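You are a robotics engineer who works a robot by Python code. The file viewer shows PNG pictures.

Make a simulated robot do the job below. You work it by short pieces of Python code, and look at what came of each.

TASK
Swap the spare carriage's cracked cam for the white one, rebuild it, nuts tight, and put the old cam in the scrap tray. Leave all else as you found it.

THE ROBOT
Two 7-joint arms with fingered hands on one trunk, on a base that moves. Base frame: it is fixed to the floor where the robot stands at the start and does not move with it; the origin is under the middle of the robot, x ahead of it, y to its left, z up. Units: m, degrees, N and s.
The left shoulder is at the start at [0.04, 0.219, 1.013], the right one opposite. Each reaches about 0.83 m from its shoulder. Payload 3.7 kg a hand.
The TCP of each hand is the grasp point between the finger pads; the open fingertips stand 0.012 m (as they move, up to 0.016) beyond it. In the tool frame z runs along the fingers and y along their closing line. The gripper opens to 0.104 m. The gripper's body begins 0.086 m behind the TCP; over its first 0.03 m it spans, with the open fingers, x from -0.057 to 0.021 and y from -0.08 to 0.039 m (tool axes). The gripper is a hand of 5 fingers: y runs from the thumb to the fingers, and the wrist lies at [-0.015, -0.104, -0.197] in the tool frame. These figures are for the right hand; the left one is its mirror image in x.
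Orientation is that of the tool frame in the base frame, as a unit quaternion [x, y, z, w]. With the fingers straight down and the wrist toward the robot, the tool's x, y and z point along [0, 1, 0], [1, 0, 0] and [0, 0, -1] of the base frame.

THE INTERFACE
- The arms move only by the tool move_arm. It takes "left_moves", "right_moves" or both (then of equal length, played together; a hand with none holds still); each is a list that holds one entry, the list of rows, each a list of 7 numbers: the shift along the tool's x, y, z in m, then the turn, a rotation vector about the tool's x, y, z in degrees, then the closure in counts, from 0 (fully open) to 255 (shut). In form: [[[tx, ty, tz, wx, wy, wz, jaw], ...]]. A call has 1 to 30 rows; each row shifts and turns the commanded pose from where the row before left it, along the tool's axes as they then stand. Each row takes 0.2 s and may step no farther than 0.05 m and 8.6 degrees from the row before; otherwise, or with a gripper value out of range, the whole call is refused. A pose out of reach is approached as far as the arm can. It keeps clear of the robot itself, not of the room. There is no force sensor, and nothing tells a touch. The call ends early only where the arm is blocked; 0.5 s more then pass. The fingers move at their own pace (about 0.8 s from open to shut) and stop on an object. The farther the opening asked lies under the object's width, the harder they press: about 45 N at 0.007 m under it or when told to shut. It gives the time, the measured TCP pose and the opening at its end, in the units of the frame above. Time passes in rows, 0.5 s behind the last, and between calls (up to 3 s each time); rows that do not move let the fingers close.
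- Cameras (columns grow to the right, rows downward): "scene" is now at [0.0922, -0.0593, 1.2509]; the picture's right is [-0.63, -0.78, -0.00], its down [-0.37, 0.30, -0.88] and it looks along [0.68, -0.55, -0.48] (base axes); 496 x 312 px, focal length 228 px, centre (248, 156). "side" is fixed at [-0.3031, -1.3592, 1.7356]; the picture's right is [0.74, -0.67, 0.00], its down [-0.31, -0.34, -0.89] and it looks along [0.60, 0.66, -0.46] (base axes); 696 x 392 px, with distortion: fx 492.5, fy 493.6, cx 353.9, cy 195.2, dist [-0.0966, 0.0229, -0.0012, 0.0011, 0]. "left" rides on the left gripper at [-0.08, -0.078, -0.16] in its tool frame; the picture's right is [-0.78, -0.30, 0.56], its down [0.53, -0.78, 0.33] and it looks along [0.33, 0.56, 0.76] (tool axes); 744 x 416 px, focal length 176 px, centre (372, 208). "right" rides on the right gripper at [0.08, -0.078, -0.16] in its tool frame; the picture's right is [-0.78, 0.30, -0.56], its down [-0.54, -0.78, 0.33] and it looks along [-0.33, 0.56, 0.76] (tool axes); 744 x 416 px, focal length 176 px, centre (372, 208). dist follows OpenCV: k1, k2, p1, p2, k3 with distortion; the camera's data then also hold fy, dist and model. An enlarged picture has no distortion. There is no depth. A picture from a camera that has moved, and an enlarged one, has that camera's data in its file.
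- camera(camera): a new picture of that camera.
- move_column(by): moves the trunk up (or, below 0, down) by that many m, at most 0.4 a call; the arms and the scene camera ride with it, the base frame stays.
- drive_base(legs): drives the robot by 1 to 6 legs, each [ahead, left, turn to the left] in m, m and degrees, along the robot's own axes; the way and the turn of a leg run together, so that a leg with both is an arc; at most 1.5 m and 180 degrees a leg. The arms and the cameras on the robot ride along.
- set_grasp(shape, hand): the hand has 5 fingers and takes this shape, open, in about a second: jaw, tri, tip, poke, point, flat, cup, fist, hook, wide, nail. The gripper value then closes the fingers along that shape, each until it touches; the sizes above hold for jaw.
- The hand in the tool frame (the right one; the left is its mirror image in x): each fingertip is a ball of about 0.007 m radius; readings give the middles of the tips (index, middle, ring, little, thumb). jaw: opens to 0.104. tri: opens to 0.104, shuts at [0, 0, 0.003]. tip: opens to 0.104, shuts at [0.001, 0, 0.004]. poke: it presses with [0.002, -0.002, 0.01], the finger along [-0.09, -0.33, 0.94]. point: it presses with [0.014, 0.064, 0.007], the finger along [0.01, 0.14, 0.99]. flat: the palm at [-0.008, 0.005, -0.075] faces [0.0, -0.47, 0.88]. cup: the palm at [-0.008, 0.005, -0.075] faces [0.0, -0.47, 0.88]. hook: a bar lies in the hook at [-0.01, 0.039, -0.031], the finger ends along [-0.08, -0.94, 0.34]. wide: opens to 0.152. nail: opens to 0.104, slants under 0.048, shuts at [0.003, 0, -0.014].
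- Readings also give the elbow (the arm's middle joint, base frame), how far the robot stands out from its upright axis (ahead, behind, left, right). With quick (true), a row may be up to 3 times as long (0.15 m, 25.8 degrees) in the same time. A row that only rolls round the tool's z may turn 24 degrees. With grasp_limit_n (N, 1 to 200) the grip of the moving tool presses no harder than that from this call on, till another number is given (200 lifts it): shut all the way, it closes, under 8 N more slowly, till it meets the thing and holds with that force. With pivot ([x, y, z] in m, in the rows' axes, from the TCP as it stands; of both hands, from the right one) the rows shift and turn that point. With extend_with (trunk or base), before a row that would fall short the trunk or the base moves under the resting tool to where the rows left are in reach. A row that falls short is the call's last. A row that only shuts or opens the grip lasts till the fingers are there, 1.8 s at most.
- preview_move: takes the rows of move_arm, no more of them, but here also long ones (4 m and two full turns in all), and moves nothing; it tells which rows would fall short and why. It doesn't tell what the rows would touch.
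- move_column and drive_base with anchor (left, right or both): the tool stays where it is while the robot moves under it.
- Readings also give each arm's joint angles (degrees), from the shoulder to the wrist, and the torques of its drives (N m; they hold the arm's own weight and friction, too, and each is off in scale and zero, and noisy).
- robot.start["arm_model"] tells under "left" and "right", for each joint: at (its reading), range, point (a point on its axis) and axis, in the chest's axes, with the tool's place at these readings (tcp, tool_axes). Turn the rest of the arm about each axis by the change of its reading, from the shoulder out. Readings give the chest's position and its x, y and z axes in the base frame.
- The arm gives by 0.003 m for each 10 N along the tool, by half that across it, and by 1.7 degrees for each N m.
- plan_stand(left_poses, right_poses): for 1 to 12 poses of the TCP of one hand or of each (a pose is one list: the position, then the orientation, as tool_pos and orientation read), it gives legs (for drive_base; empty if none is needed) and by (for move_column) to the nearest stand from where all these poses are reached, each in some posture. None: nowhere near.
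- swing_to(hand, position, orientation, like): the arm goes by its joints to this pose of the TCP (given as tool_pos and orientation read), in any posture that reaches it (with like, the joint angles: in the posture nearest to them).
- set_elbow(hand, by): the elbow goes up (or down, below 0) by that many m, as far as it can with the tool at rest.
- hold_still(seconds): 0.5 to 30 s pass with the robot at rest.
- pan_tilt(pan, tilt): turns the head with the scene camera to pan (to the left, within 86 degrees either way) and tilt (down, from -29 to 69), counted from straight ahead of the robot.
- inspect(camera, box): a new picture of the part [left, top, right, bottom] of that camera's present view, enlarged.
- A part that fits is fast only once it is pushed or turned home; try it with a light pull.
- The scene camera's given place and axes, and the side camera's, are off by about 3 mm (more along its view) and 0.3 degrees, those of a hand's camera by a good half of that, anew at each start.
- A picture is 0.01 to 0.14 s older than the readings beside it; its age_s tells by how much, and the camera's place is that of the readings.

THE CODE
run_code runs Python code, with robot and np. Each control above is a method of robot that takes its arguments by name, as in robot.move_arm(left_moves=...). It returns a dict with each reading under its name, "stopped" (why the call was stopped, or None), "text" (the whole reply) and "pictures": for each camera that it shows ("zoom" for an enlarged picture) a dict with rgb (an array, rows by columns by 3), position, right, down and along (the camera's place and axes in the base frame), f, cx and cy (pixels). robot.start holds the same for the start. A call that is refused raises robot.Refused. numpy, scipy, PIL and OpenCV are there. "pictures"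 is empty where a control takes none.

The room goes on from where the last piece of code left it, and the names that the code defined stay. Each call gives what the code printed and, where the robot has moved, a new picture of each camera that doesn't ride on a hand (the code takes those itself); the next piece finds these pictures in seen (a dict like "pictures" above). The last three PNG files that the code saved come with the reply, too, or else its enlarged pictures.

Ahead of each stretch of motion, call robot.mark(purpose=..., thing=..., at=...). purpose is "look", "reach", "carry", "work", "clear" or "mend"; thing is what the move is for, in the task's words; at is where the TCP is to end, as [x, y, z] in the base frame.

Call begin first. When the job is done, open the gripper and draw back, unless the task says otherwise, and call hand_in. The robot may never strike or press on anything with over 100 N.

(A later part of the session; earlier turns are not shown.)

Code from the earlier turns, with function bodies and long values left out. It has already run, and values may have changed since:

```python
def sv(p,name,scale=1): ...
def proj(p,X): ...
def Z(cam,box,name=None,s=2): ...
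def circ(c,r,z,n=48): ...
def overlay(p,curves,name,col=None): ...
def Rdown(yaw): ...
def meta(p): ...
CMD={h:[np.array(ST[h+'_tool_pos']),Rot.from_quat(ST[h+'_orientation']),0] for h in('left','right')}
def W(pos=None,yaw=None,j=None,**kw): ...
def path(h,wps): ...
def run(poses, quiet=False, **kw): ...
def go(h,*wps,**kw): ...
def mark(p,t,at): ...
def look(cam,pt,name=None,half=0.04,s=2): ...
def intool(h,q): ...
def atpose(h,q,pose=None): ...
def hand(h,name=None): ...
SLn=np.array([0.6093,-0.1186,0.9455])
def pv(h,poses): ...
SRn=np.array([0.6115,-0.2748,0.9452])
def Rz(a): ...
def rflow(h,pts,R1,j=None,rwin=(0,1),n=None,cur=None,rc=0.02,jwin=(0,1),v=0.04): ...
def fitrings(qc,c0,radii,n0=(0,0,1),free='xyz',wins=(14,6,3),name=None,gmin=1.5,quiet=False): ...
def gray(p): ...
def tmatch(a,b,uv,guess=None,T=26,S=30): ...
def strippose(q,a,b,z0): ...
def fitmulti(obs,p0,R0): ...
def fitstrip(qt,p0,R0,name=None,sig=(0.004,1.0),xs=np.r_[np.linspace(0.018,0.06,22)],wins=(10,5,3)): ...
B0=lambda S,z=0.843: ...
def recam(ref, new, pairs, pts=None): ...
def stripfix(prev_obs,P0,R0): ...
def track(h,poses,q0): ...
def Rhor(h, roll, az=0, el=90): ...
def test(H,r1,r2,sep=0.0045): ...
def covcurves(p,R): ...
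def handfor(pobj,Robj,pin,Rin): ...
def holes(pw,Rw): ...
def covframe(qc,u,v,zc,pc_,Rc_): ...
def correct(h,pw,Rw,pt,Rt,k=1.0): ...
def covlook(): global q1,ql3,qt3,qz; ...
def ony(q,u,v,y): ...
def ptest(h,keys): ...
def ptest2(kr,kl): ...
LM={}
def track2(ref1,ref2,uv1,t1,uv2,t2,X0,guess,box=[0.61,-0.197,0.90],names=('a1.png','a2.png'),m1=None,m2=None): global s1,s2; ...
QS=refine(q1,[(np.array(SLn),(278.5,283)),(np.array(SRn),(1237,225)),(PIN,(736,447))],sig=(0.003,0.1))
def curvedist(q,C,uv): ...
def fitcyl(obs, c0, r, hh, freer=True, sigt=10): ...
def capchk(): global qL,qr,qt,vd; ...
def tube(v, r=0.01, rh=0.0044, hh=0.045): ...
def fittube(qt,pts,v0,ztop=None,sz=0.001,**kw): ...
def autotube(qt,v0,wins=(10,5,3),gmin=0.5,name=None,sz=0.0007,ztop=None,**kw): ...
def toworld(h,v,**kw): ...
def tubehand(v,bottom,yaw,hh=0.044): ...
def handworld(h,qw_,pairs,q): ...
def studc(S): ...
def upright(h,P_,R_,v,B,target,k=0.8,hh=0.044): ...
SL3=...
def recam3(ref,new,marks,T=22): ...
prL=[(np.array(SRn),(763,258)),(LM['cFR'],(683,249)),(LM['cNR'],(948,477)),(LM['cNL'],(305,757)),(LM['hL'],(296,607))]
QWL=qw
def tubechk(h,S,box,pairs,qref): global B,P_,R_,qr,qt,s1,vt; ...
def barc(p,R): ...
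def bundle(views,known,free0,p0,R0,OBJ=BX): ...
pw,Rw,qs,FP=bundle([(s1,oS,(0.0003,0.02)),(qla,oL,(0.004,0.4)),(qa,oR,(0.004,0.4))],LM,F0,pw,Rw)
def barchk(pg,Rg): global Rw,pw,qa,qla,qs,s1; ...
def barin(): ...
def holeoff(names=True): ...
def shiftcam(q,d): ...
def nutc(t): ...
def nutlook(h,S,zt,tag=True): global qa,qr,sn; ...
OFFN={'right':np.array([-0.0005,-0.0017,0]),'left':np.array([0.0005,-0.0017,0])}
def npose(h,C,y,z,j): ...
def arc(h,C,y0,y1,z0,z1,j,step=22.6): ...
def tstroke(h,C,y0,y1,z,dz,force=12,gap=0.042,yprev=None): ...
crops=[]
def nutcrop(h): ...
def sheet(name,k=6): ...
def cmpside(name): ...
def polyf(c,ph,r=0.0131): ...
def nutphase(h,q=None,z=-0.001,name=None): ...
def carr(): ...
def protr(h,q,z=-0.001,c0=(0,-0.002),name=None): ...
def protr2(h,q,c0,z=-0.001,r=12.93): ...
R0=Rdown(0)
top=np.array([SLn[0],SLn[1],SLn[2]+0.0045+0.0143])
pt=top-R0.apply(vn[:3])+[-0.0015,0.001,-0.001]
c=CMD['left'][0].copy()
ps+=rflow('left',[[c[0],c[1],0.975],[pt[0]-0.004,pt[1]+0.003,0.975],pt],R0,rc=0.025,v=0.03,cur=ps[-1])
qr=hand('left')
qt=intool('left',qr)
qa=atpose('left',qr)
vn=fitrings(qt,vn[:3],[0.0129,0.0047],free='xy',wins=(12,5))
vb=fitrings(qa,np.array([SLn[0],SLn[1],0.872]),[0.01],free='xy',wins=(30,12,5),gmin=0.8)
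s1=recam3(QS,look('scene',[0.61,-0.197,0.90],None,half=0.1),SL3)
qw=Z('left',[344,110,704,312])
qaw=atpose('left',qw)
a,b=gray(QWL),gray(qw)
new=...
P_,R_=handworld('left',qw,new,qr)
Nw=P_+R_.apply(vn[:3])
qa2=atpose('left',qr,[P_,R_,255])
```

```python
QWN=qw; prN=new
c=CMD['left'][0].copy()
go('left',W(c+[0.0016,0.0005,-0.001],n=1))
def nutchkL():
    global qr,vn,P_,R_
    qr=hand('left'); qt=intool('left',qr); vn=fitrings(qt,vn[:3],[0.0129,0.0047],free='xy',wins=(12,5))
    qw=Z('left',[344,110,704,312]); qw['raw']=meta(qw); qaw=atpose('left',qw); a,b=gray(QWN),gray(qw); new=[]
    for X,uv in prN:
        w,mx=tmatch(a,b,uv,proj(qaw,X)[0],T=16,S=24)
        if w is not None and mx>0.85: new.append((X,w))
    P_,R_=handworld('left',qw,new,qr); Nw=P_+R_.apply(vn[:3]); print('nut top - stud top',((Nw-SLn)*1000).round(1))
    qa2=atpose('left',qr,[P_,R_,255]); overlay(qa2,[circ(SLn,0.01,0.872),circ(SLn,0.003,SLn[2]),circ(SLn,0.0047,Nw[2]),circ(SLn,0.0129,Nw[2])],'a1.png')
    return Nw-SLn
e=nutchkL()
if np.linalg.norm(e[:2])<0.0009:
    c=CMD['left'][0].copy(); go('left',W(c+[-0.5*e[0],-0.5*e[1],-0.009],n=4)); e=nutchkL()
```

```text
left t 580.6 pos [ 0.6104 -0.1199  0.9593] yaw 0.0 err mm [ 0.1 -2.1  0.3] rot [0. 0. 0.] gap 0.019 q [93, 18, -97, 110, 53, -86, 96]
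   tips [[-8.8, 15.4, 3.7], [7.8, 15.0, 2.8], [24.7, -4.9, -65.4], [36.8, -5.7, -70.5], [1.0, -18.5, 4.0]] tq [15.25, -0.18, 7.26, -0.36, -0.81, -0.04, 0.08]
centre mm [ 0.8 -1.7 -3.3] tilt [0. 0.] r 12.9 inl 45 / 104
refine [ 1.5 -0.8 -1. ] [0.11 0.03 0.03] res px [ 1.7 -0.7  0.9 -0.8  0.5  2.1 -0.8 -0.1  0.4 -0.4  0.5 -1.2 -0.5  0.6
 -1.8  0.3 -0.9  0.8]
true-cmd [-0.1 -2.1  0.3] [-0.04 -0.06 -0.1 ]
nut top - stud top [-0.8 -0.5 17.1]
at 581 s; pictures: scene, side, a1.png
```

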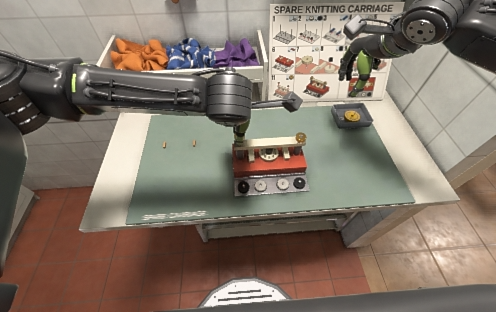

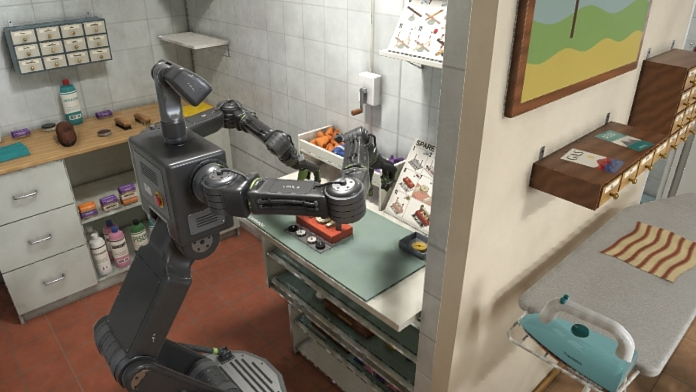

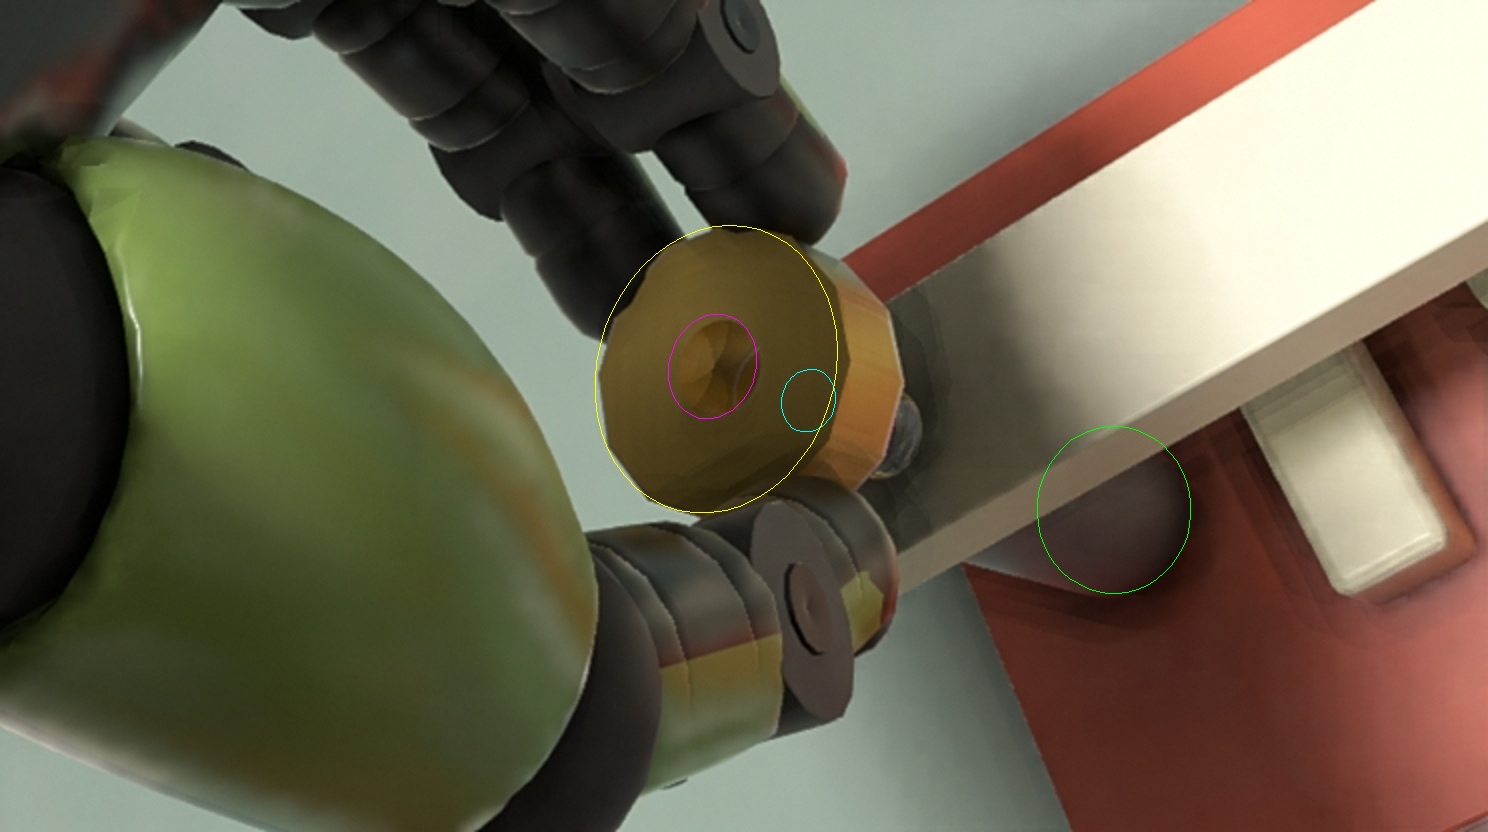

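```python
c=CMD['left'][0].copy(); go('left',W(c+[0.0006,0.0005,-0.0015],n=1),W(c+[0.0006,0.0005,-0.009],n=3)); e=nutchkL()
```

```text
left t 581.8 pos [ 0.6115 -0.1182  0.9555] yaw -0.1 err mm [ 0.6 -0.9  5.5] rot [-0.16 -0.32 -0.08] gap 0.02 q [92, 18, -97, 110, 52, -86, 96]
   tips [[-8.4, 14.9, 4.0], [7.8, 15.0, 2.8], [24.7, -4.9, -65.4], [36.8, -5.7, -70.5], [-0.9, -18.8, 2.3]] tq [11.41, -0.79, 3.74, -0.49, -0.03, -0.04, 0.02]
centre mm [ 1.5 -0.5 -3.3] tilt [0. 0.] r 12.9 inl 49 / 113
refine [-2.4 -3.  -4.1] [ 0.15  0.04 -0.06] res px [ 3.2 -0.6  0.2 -1.4  0.4  2.5 -2.9  0.8  0.6  0.4  0.3 -1.6 -0.8 -0.1
 -1.9 -0.5 -0.   0.8]
true-cmd [ 1.2 -1.5  5.5] [-0.11 -0.12 -0.05]
nut top - stud top [ 2.2  1.3 13.3]
at 582 s; pictures: scene, side, a1.png
```

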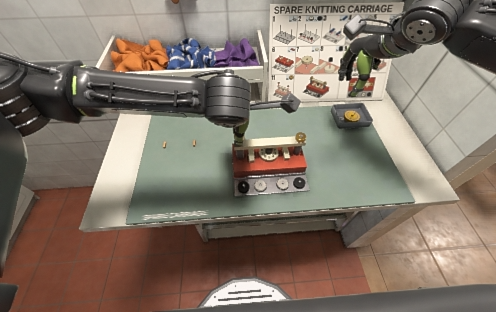

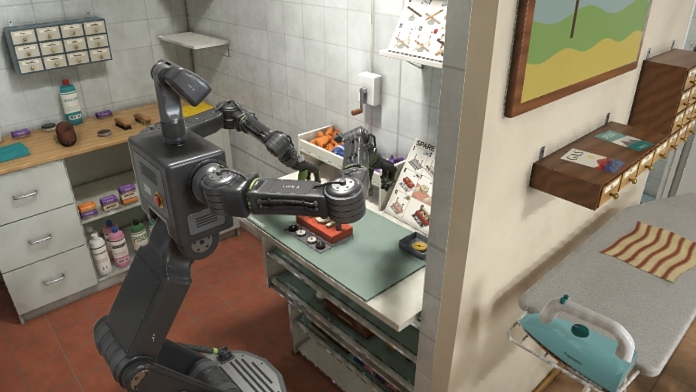

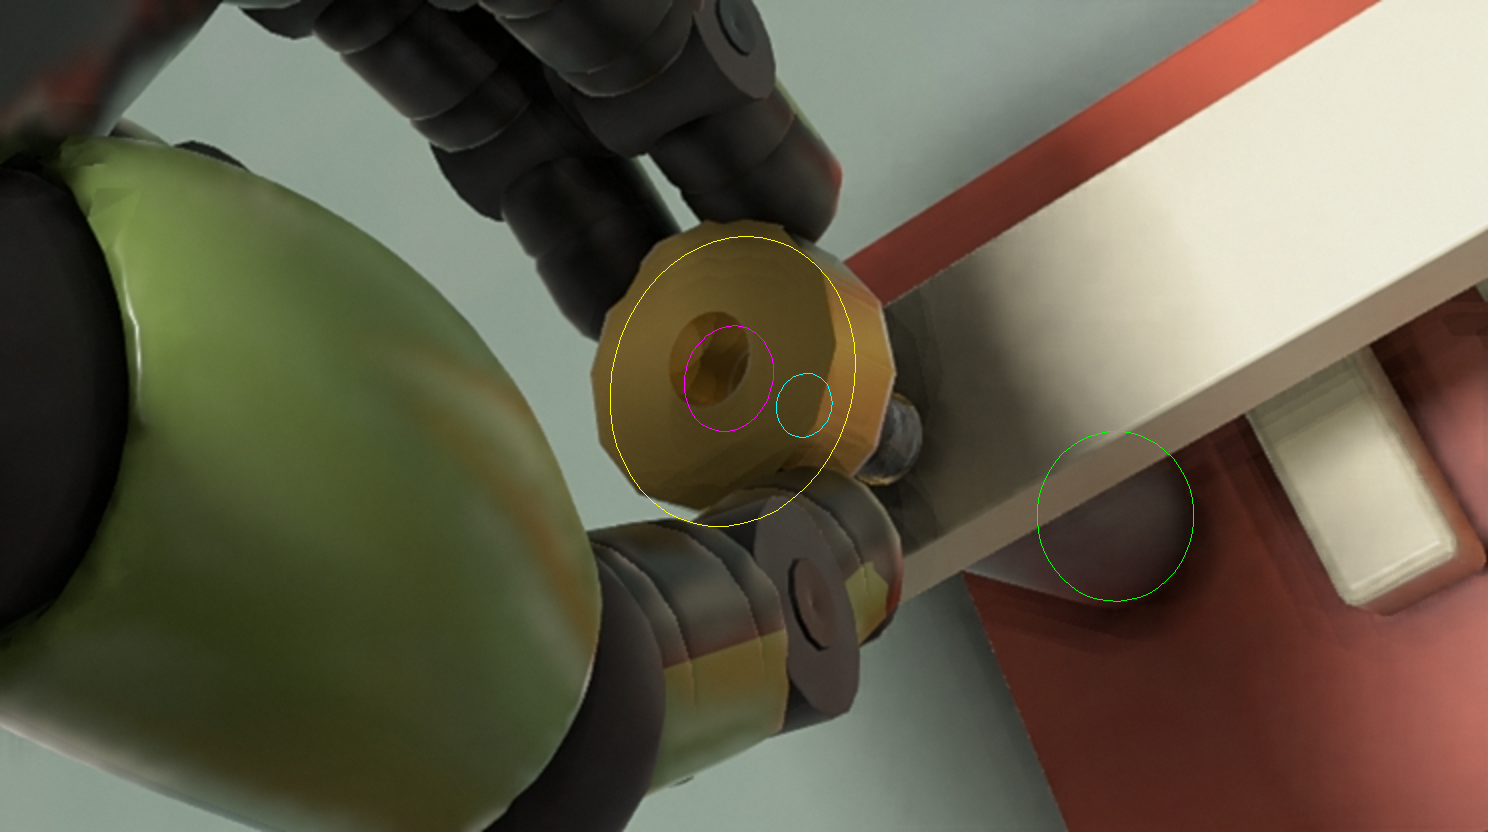

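```python
mark('mend','left nut',[0.6098,-0.118,0.945])
c=CMD['left'][0].copy(); go('left',W(c+[0,0,0.005],n=1),W(c+[-0.0011,-0.0006,0.0065],n=1))
vn[2]=-0.004; e=nutchkL()
s1=recam3(QS,look('scene',[0.61,-0.197,0.90],None,half=0.1),SL3); overlay(s1,nutc(SLn+[0,0,e[2]])+[circ(SLn,0.004,0.929)],'a2.png')
```

```text
left t 582.6 pos [ 0.6103 -0.1183  0.9562] yaw 0.0 err mm [ 0.5 -0.4 -0.3] rot [0. 0. 0.] gap 0.0201 q [92, 18, -97, 110, 53, -86, 96]
   tips [[-8.3, 14.8, 4.1], [7.8, 15.0, 2.8], [24.7, -4.9, -65.4], [36.8, -5.7, -70.5], [-0.9, -18.8, 2.3]] tq [14.66, -1.22, 6.77, -0.73, -0.98, 0.02, 0.15]
centre mm [ 0.6 -1.3 -4. ] tilt [0. 0.] r 12.9 inl 37 / 103
refine [-0.  -1.7  0.4] [-0.09  0.01  0.12] res px [ 3.1 -0.8  0.6 -0.7  2.3  1.2 -3.6  1.1  1.  -0.5 -0.  -1.2 -1.   0.2
 -2.3  0.3 -0.4  0.9]
true-cmd [ 1.3 -0.6  0.3] [ 0.09  0.12 -0.04]
nut top - stud top [ 0.5  0.8 15.3]
8 marks refine [-0.3  0.9 -2. ] [-0.    0.    0.02] res px [ 0.1  0.9 -0.  -0.  -0.3 -0.8  0.  -0.6 -0.1  0.   0.3 -0.3 -0.1  0.6
  0.1  0.3]
at 583 s; pictures: scene, side, a1.png, a2.png
```

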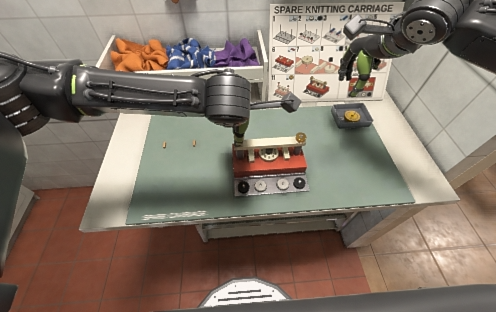

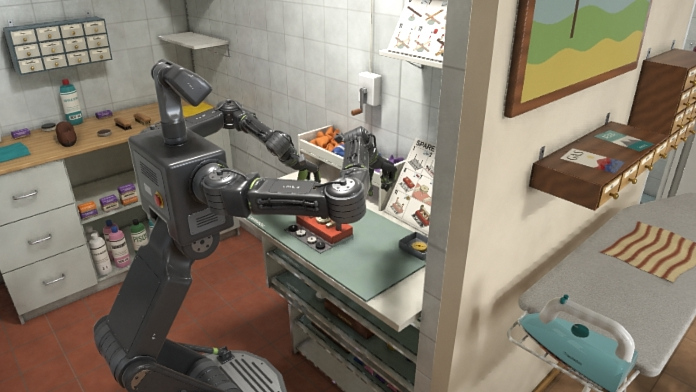

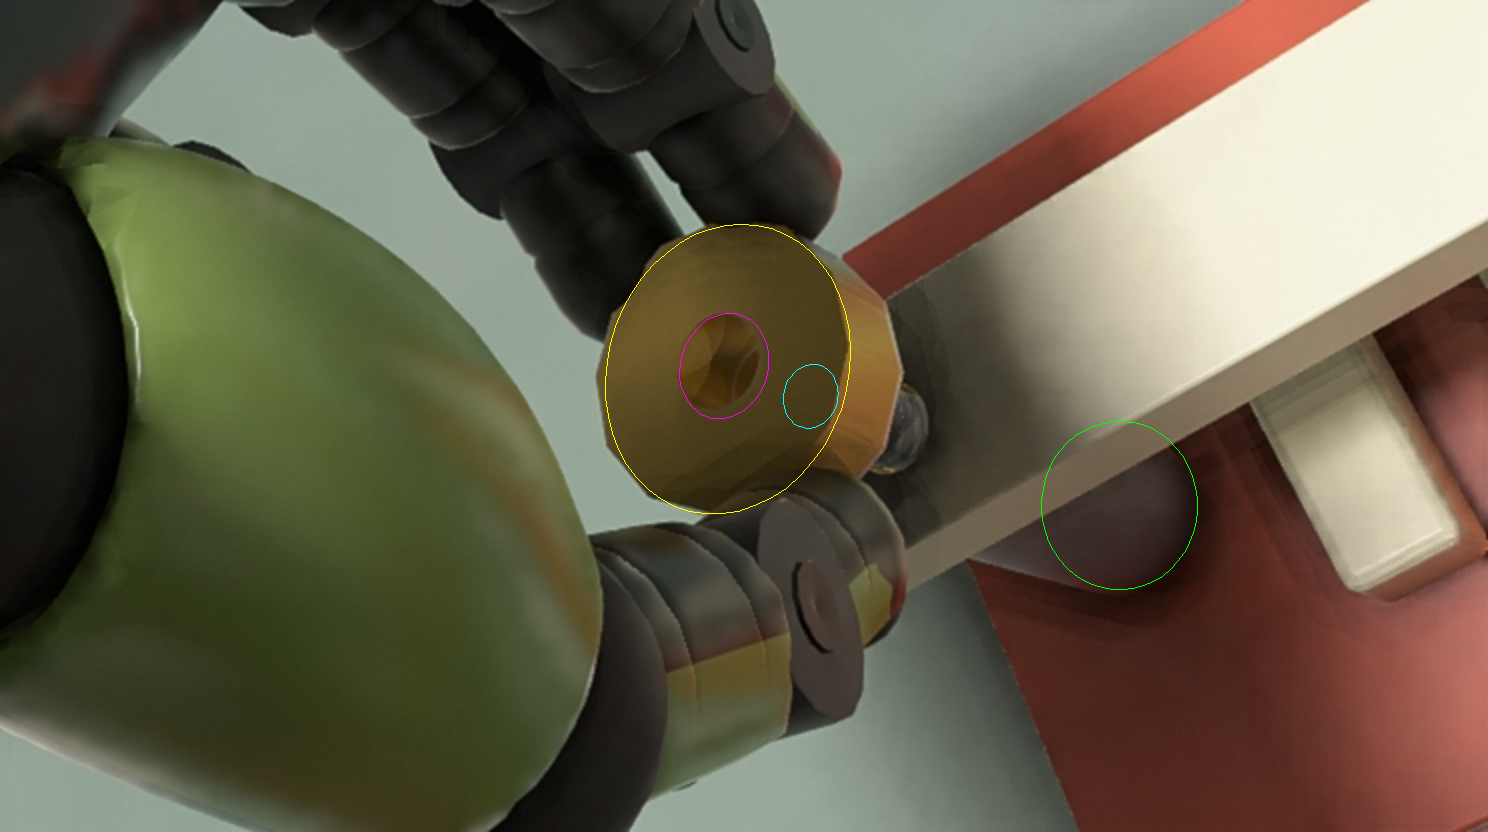

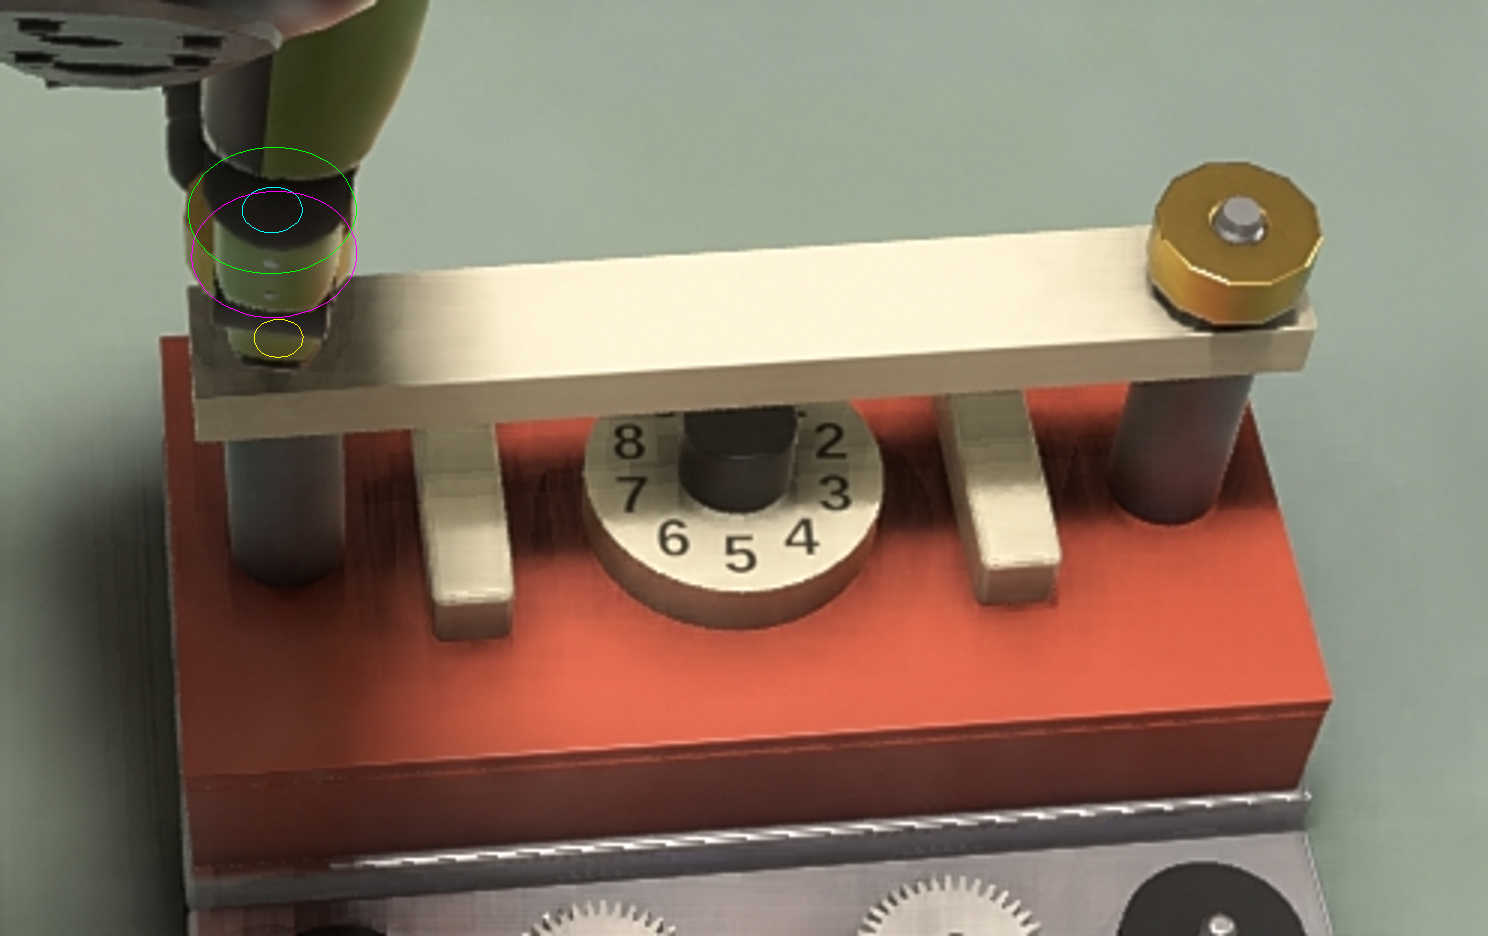

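```python
c=CMD['left'][0].copy(); go('left',W(c+[-0.0007,-0.0006,0],n=1),W(c+[-0.0007,-0.0006,-0.004],n=3)); e=nutchkL()
```

```text
left t 583.8 pos [ 0.6095 -0.1187  0.9539] yaw 0.0 err mm [ 0.4 -0.2  1.4] rot [0. 0. 0.] gap 0.0196 q [92, 18, -97, 110, 52, -86, 96]
   tips [[-8.3, 14.8, 4.1], [8.6, 15.1, 3.8], [24.7, -4.9, -65.4], [36.8, -5.7, -70.5], [-0.9, -18.8, 2.3]] tq [14.26, -1.04, 6.33, -1.38, -0.75, 0.0, 0.08]
centre mm [ 0.4 -1.4 -4. ] tilt [0. 0.] r 12.9 inl 51 / 125
refine [ 0.3 -2.  -1.8] [-0.01 -0.16  0.21] res px [ 1.8 -0.5  1.  -2.2 -3.6  2.1  0.   2.1 -0.3  0.3  0.7 -1.   0.2 -0.1
 -1.3 -0.5  0.2  0.2]
true-cmd [ 0.7 -1.4  2.2] [ 0.24 -0.01 -0.1 ]
nut top - stud top [-1.  -0.9 13.2]
at 584 s; pictures: scene, side, a1.png
```

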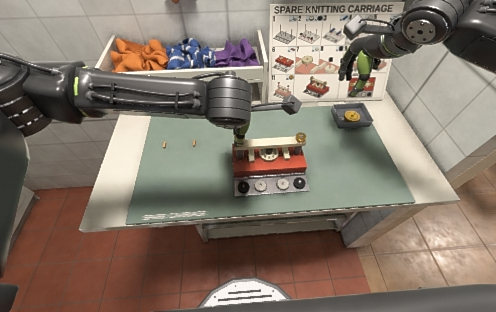

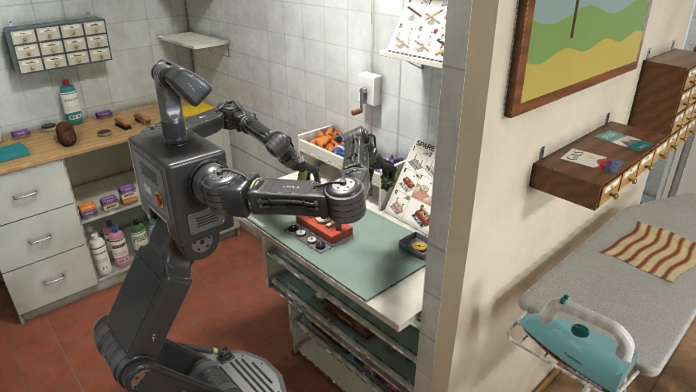

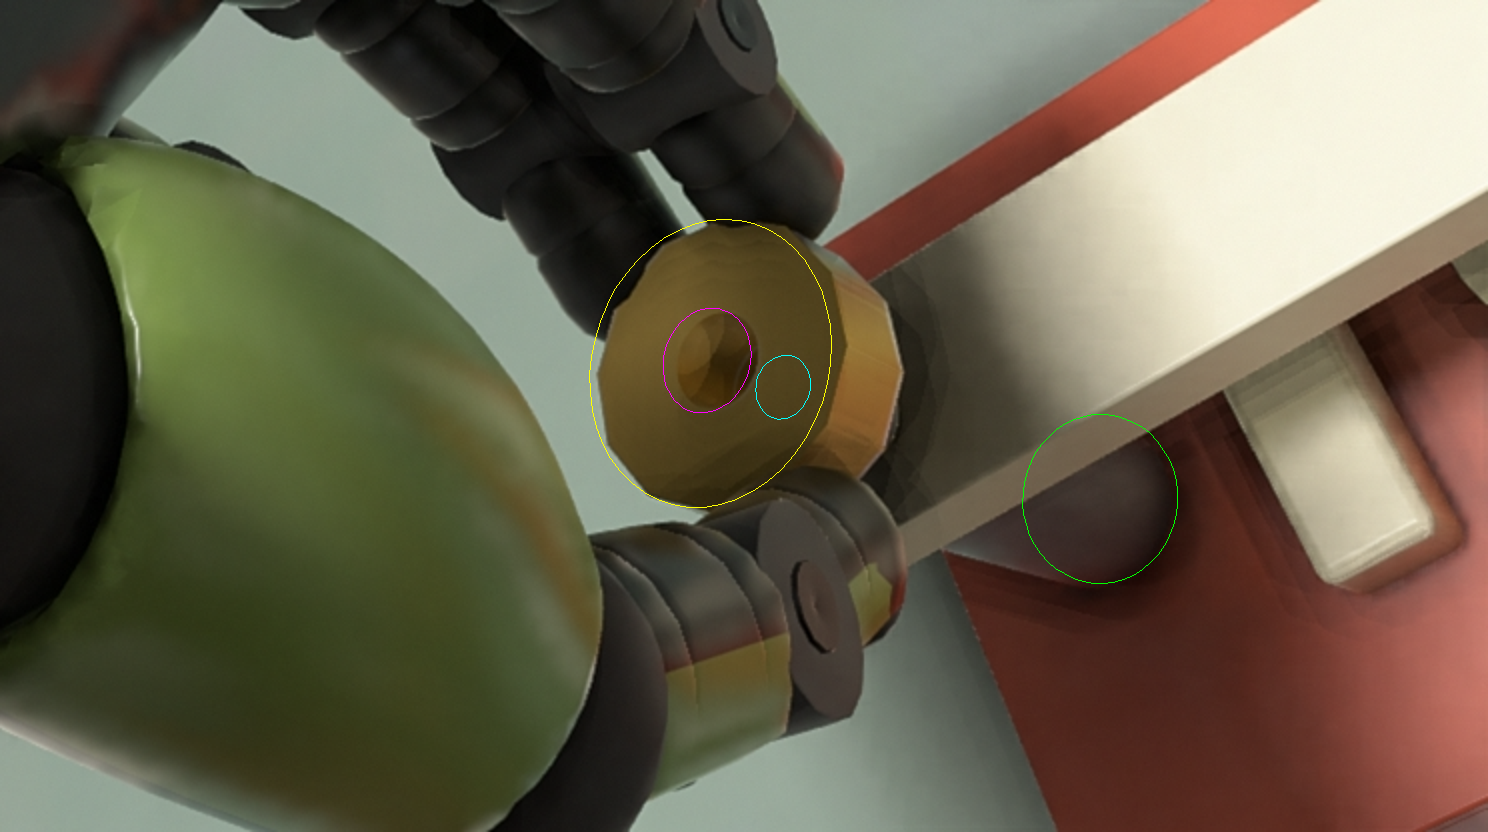

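```python
c=CMD['left'][0].copy(); go('left',W(c+[0.0002,0.0002,-0.003],n=2)); e=nutchkL()
```

```text
left t 584.7 pos [ 0.6098 -0.117   0.9502] yaw 0.0 err mm [0.5 1.3 0.7] rot [0. 0. 0.] gap 0.0196 q [92, 18, -97, 110, 52, -86, 96]
   tips [[-8.3, 14.8, 4.1], [8.6, 15.1, 3.8], [24.7, -4.9, -65.4], [36.8, -5.7, -70.5], [-0.9, -18.8, 2.3]] tq [14.43, -0.73, 6.62, -0.6, -0.91, -0.05, 0.07]
centre mm [ 0.3 -1.5 -4. ] tilt [0. 0.] r 12.9 inl 48 / 117
refine [ 0.5 -3.4 -0.2] [-0.41 -0.05  0.44] res px [ 3.3 -1.3  0.5 -0.9 -2.8  4.   0.6 -0.2 -0.3 -0.8 -0.8  0.  -1.8 -0.3
  0.3  0.1]
true-cmd [ 1.3 -1.3  1. ] [ 0.41  0.43 -0.09]
nut top - stud top [-0.2 -0.7  9. ]
at 585 s; pictures: scene, side, a1.png
```

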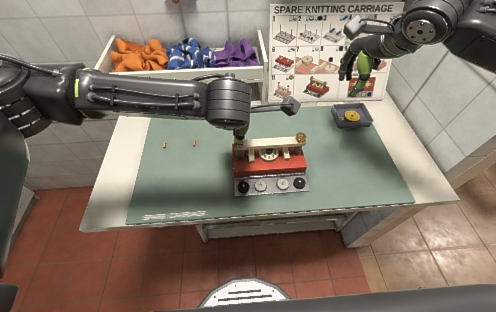

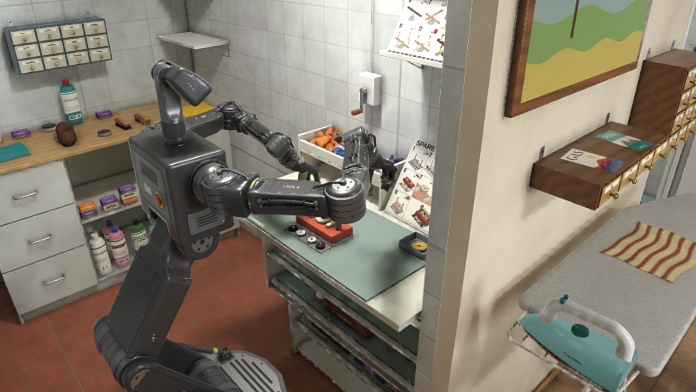

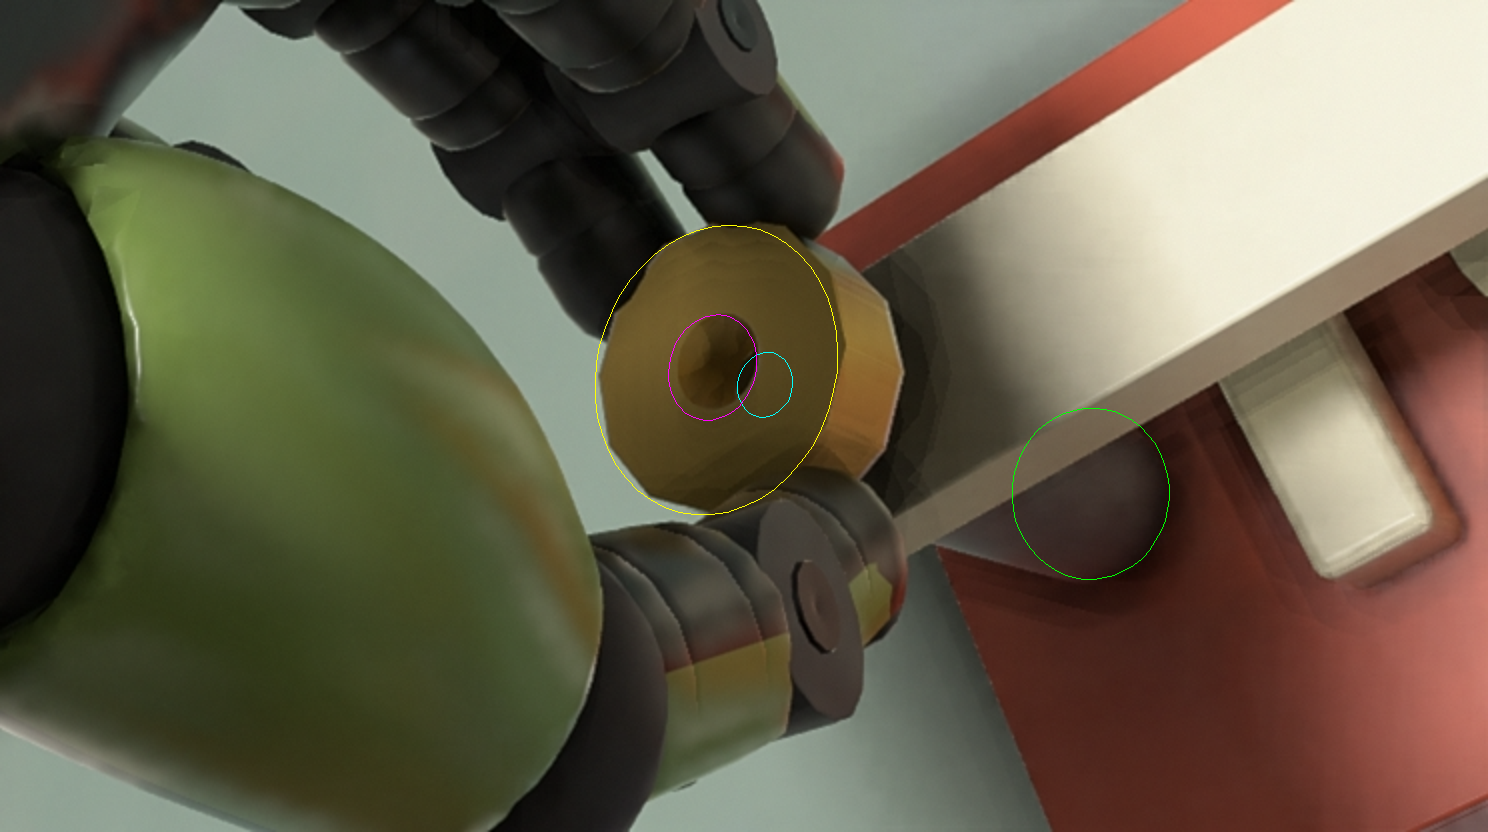

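```python
c=CMD['left'][0].copy(); mark('carry','left nut',[c[0],c[1],0.942]); go('left',W(c+[0,0,-0.0072],n=3))
crops.clear(); q=nutcrop('left'); sv(q,'a1.png')
OFFN['left']=np.array([0.0003,-0.0016,0])
c=CMD['left'][0].copy(); CL=(c+Rdown(0).apply(OFFN['left']))[:2]; print(CL)
CL=0.5*(CL+SLn[:2]); print(CL)
ps=arc('left',CL,0,-150,c[2],c[2]-0.0008,255,step=18.8); print(pv('left',ps))
protr2('left',q,(0.0003,-0.0015),z=-0.004)
```

```text
left t 585.7 pos [ 0.6103 -0.1191  0.946 ] yaw 0.0 err mm [ 1.  -0.8  3.7] rot [-0.08 -0.08  0.  ] gap 0.0183 q [91, 18, -98, 110, 51, -86, 96]
   tips [[-8.7, 14.6, 4.0], [9.2, 14.8, 3.4], [24.7, -4.9, -65.4], [36.8, -5.7, -70.5], [1.2, -19.7, 3.3]] tq [13.21, -1.11, 5.7, -1.16, -0.7, 0.02, 0.05]
[ 0.6076562  -0.11798915]
[ 0.6084781  -0.11829457]
True
nut [ 0.69 -1.69 -6.42] inl 134 / 172 protrusion 2.73 res 0.58
at 586 s; pictures: scene, side, a1.png
```

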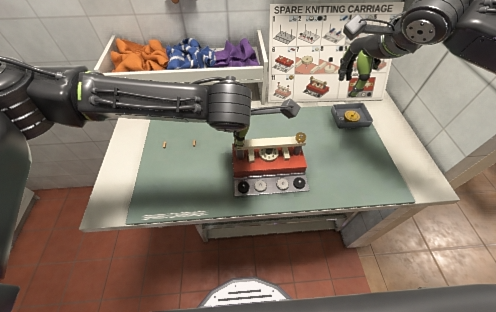

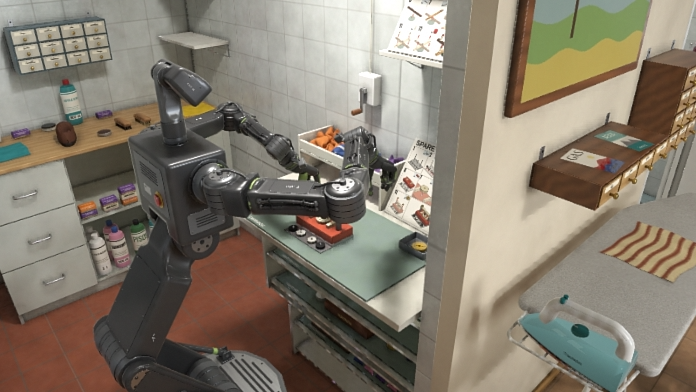

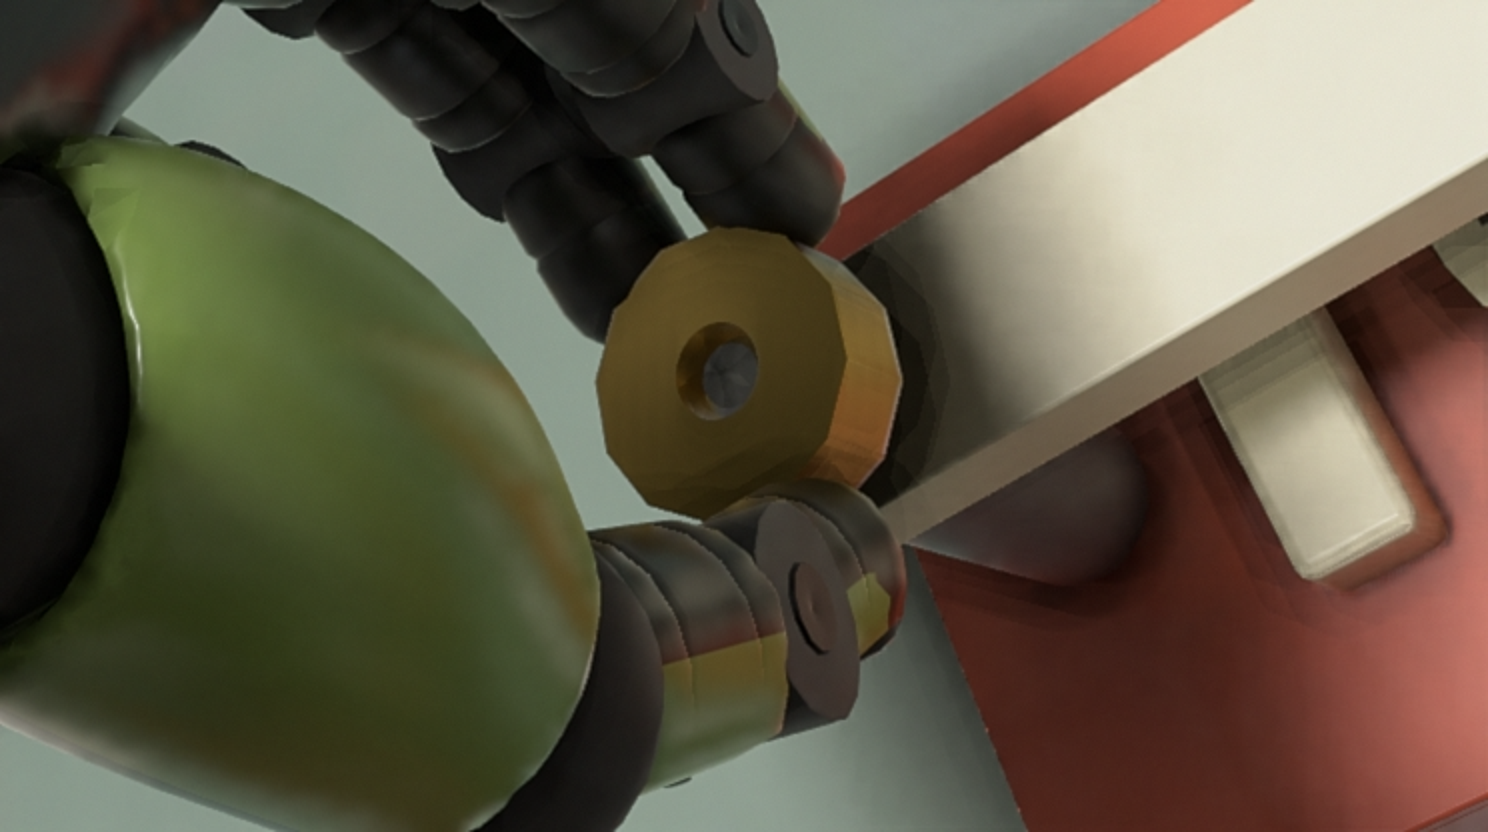

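```python
mark('work','left nut',[CL[0],CL[1],0.941])
ps=arc('left',CL,0,-150,c[2],c[2]+0.0003,255,step=18.8); run({'left':ps}); nutcrop('left')
tstroke('left',CL,30,-150,0.9450,-0.001); q=nutcrop('left'); sv(q,'a1.png')
sheet('a3.png',3)
```

```text
left t 587.9 pos [ 0.6068 -0.119   0.9446] yaw -149.8 err mm [-0.1 -0.2  2. ] rot [-0.14  0.21  0.16] gap 0.0189 q [85, 8, -87, 60, 121, -95, -97]
   tips [[-7.8, 13.2, 3.4], [8.5, 13.8, 2.5], [24.7, -4.9, -65.4], [36.8, -5.7, -70.5], [-0.4, -19.5, 2.7]] tq [16.46, -2.43, 4.8, -0.12, 0.67, -0.14, -0.02]
left t 594.5 pos [ 0.6071 -0.1159  0.9452] yaw -150.0 err mm [0.2 2.9 1.2] rot [ 0.  0. -0.] gap 0.018 q [86, 8, -88, 60, 122, -95, -98]
   tips [[-9.1, 14.6, 3.4], [8.2, 16.1, 4.2], [25.3, -5.0, -65.0], [38.0, -4.9, -69.4], [-1.3, -17.3, 3.0]] tq [16.82, -3.96, 6.5, -0.26, 1.1, 1.17, -0.24]
at 594 s; pictures: scene, side, a1.png, a3.png
```

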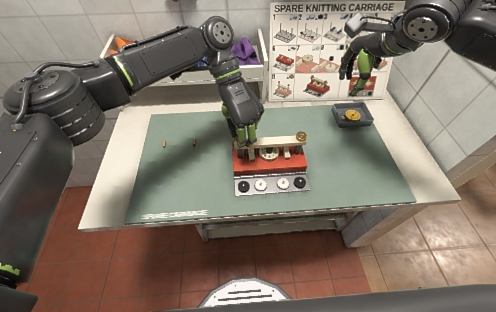

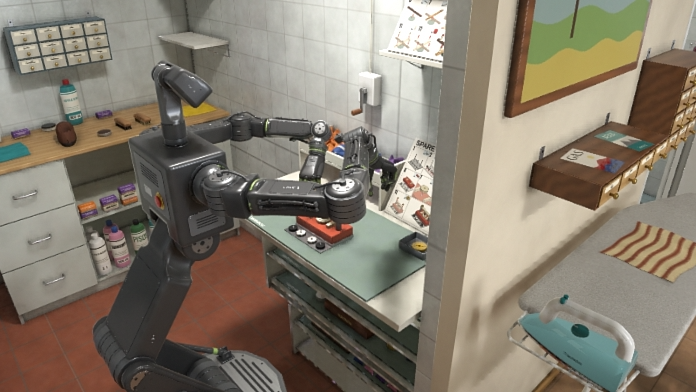

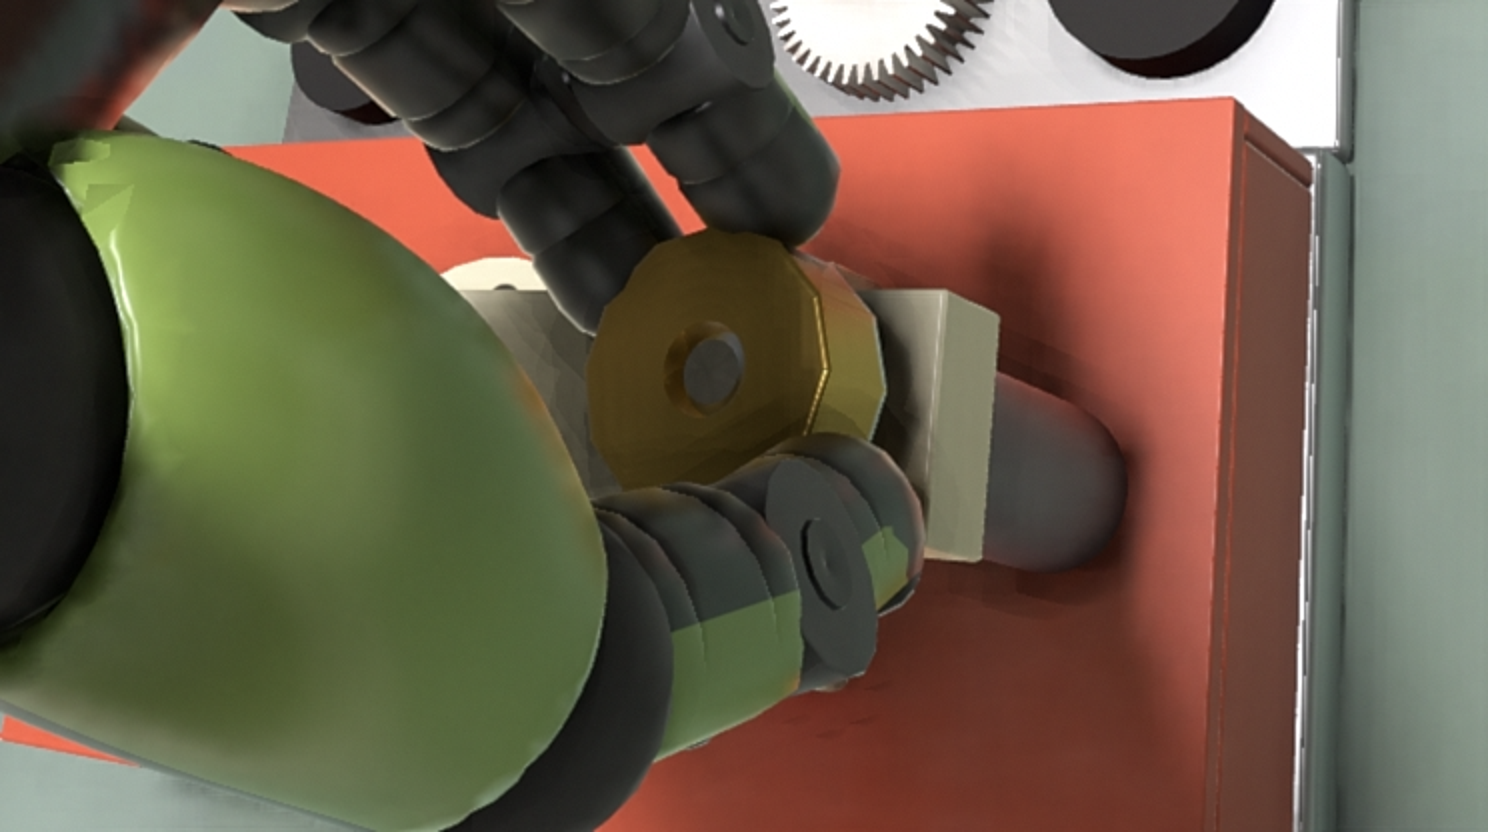

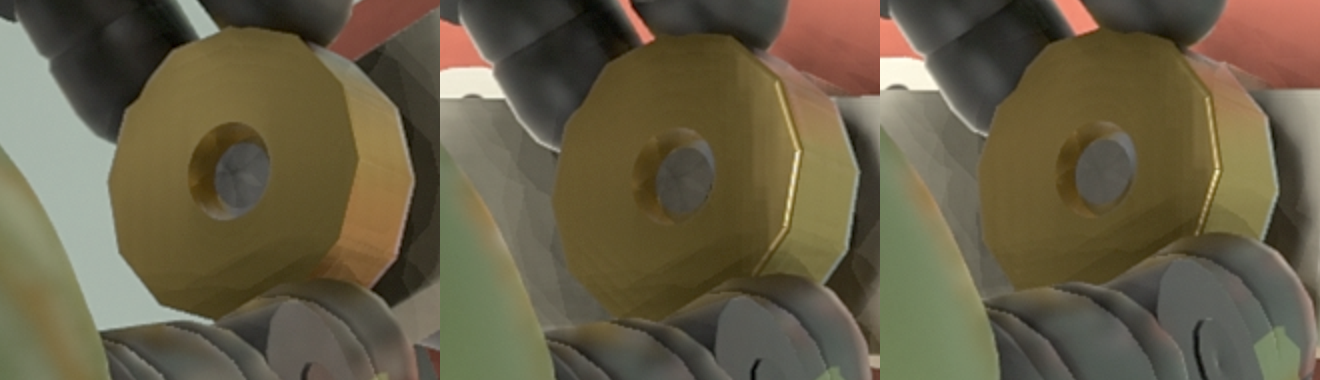

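```python
CL=np.array([0.6090,-0.1184])
for z in (0.9436,0.9430,0.9424,0.9418,0.9414):
    tstroke('left',CL,30,-150,z,-0.0006); q=nutcrop('left')
sheet('a3.png',6); sv(q,'a1.png'); carr()
```

```text
left t 601.4 pos [ 0.6071 -0.1181  0.9442] yaw -149.7 err mm [-0.4  0.8  1.2] rot [0.06 0.1  0.25] gap 0.0168 q [86, 8, -88, 60, 122, -94, -98]
   tips [[-10.5, 14.1, 3.2], [8.2, 14.8, 4.2], [25.9, -4.6, -64.7], [37.2, -5.4, -70.6], [-1.1, -19.2, 2.7]] tq [18.57, -3.04, 6.35, -0.74, 0.72, 1.06, -0.09]
left t 607.8 pos [ 0.6068 -0.117   0.943 ] yaw -149.9 err mm [-0.7  1.9  0.6] rot [-0.06 -0.1   0.1 ] gap 0.0167 q [85, 8, -87, 60, 121, -95, -98]
   tips [[-9.5, 14.7, 3.8], [9.2, 14.9, 4.6], [25.4, -4.9, -64.8], [36.5, -4.6, -70.6], [-1.2, -18.6, 3.0]] tq [18.51, -3.35, 6.61, -0.63, 0.7, 1.21, -0.19]
left t 614.6 pos [ 0.607  -0.1163  0.9413] yaw -149.8 err mm [-0.5  2.6 -0.5] rot [0.31 0.08 0.16] gap 0.0175 q [85, 8, -88, 59, 121, -95, -98]
   tips [[-9.5, 14.7, 3.8], [8.9, 17.1, 3.0], [25.3, -4.1, -65.4], [36.5, -4.6, -70.6], [-3.0, -17.4, 3.0]] tq [18.4, -4.18, 6.83, -0.19, 1.12, 1.36, -0.13]
left t 621.3 pos [ 0.6072 -0.1195  0.9417] yaw -150.0 err mm [-0.3 -0.6  0.5] rot [ 0.11  0.2  -0.  ] gap 0.0198 q [86, 8, -89, 59, 123, -94, -98]
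   tips [[-9.5, 14.7, 3.8], [9.3, 14.2, 2.7], [25.3, -4.7, -66.3], [36.5, -6.4, -70.2], [-1.3, -18.9, 2.9]] tq [17.27, -2.79, 6.42, -0.19, 1.16, 0.75, -0.1]
left t 628.0 pos [ 0.6065 -0.1163  0.9402] yaw -149.6 err mm [-1.   2.6 -0.6] rot [-0.1   0.06  0.41] gap 0.0166 q [84, 8, -87, 60, 121, -94, -98]
   tips [[-7.8, 12.0, 4.5], [8.2, 16.0, 4.2], [25.7, -5.2, -65.3], [36.7, -5.8, -70.5], [-1.0, -16.5, 3.5]] tq [16.7, -5.06, 7.8, 0.14, 1.53, 1.44, -0.26]
carriage {'cNL': [-0.3, 0.2], 'cNR': [0.4, 1.4], 'cFL': [-1.2, -0.1]}
at 628 s; pictures: scene, side, a3.png, a1.png
```

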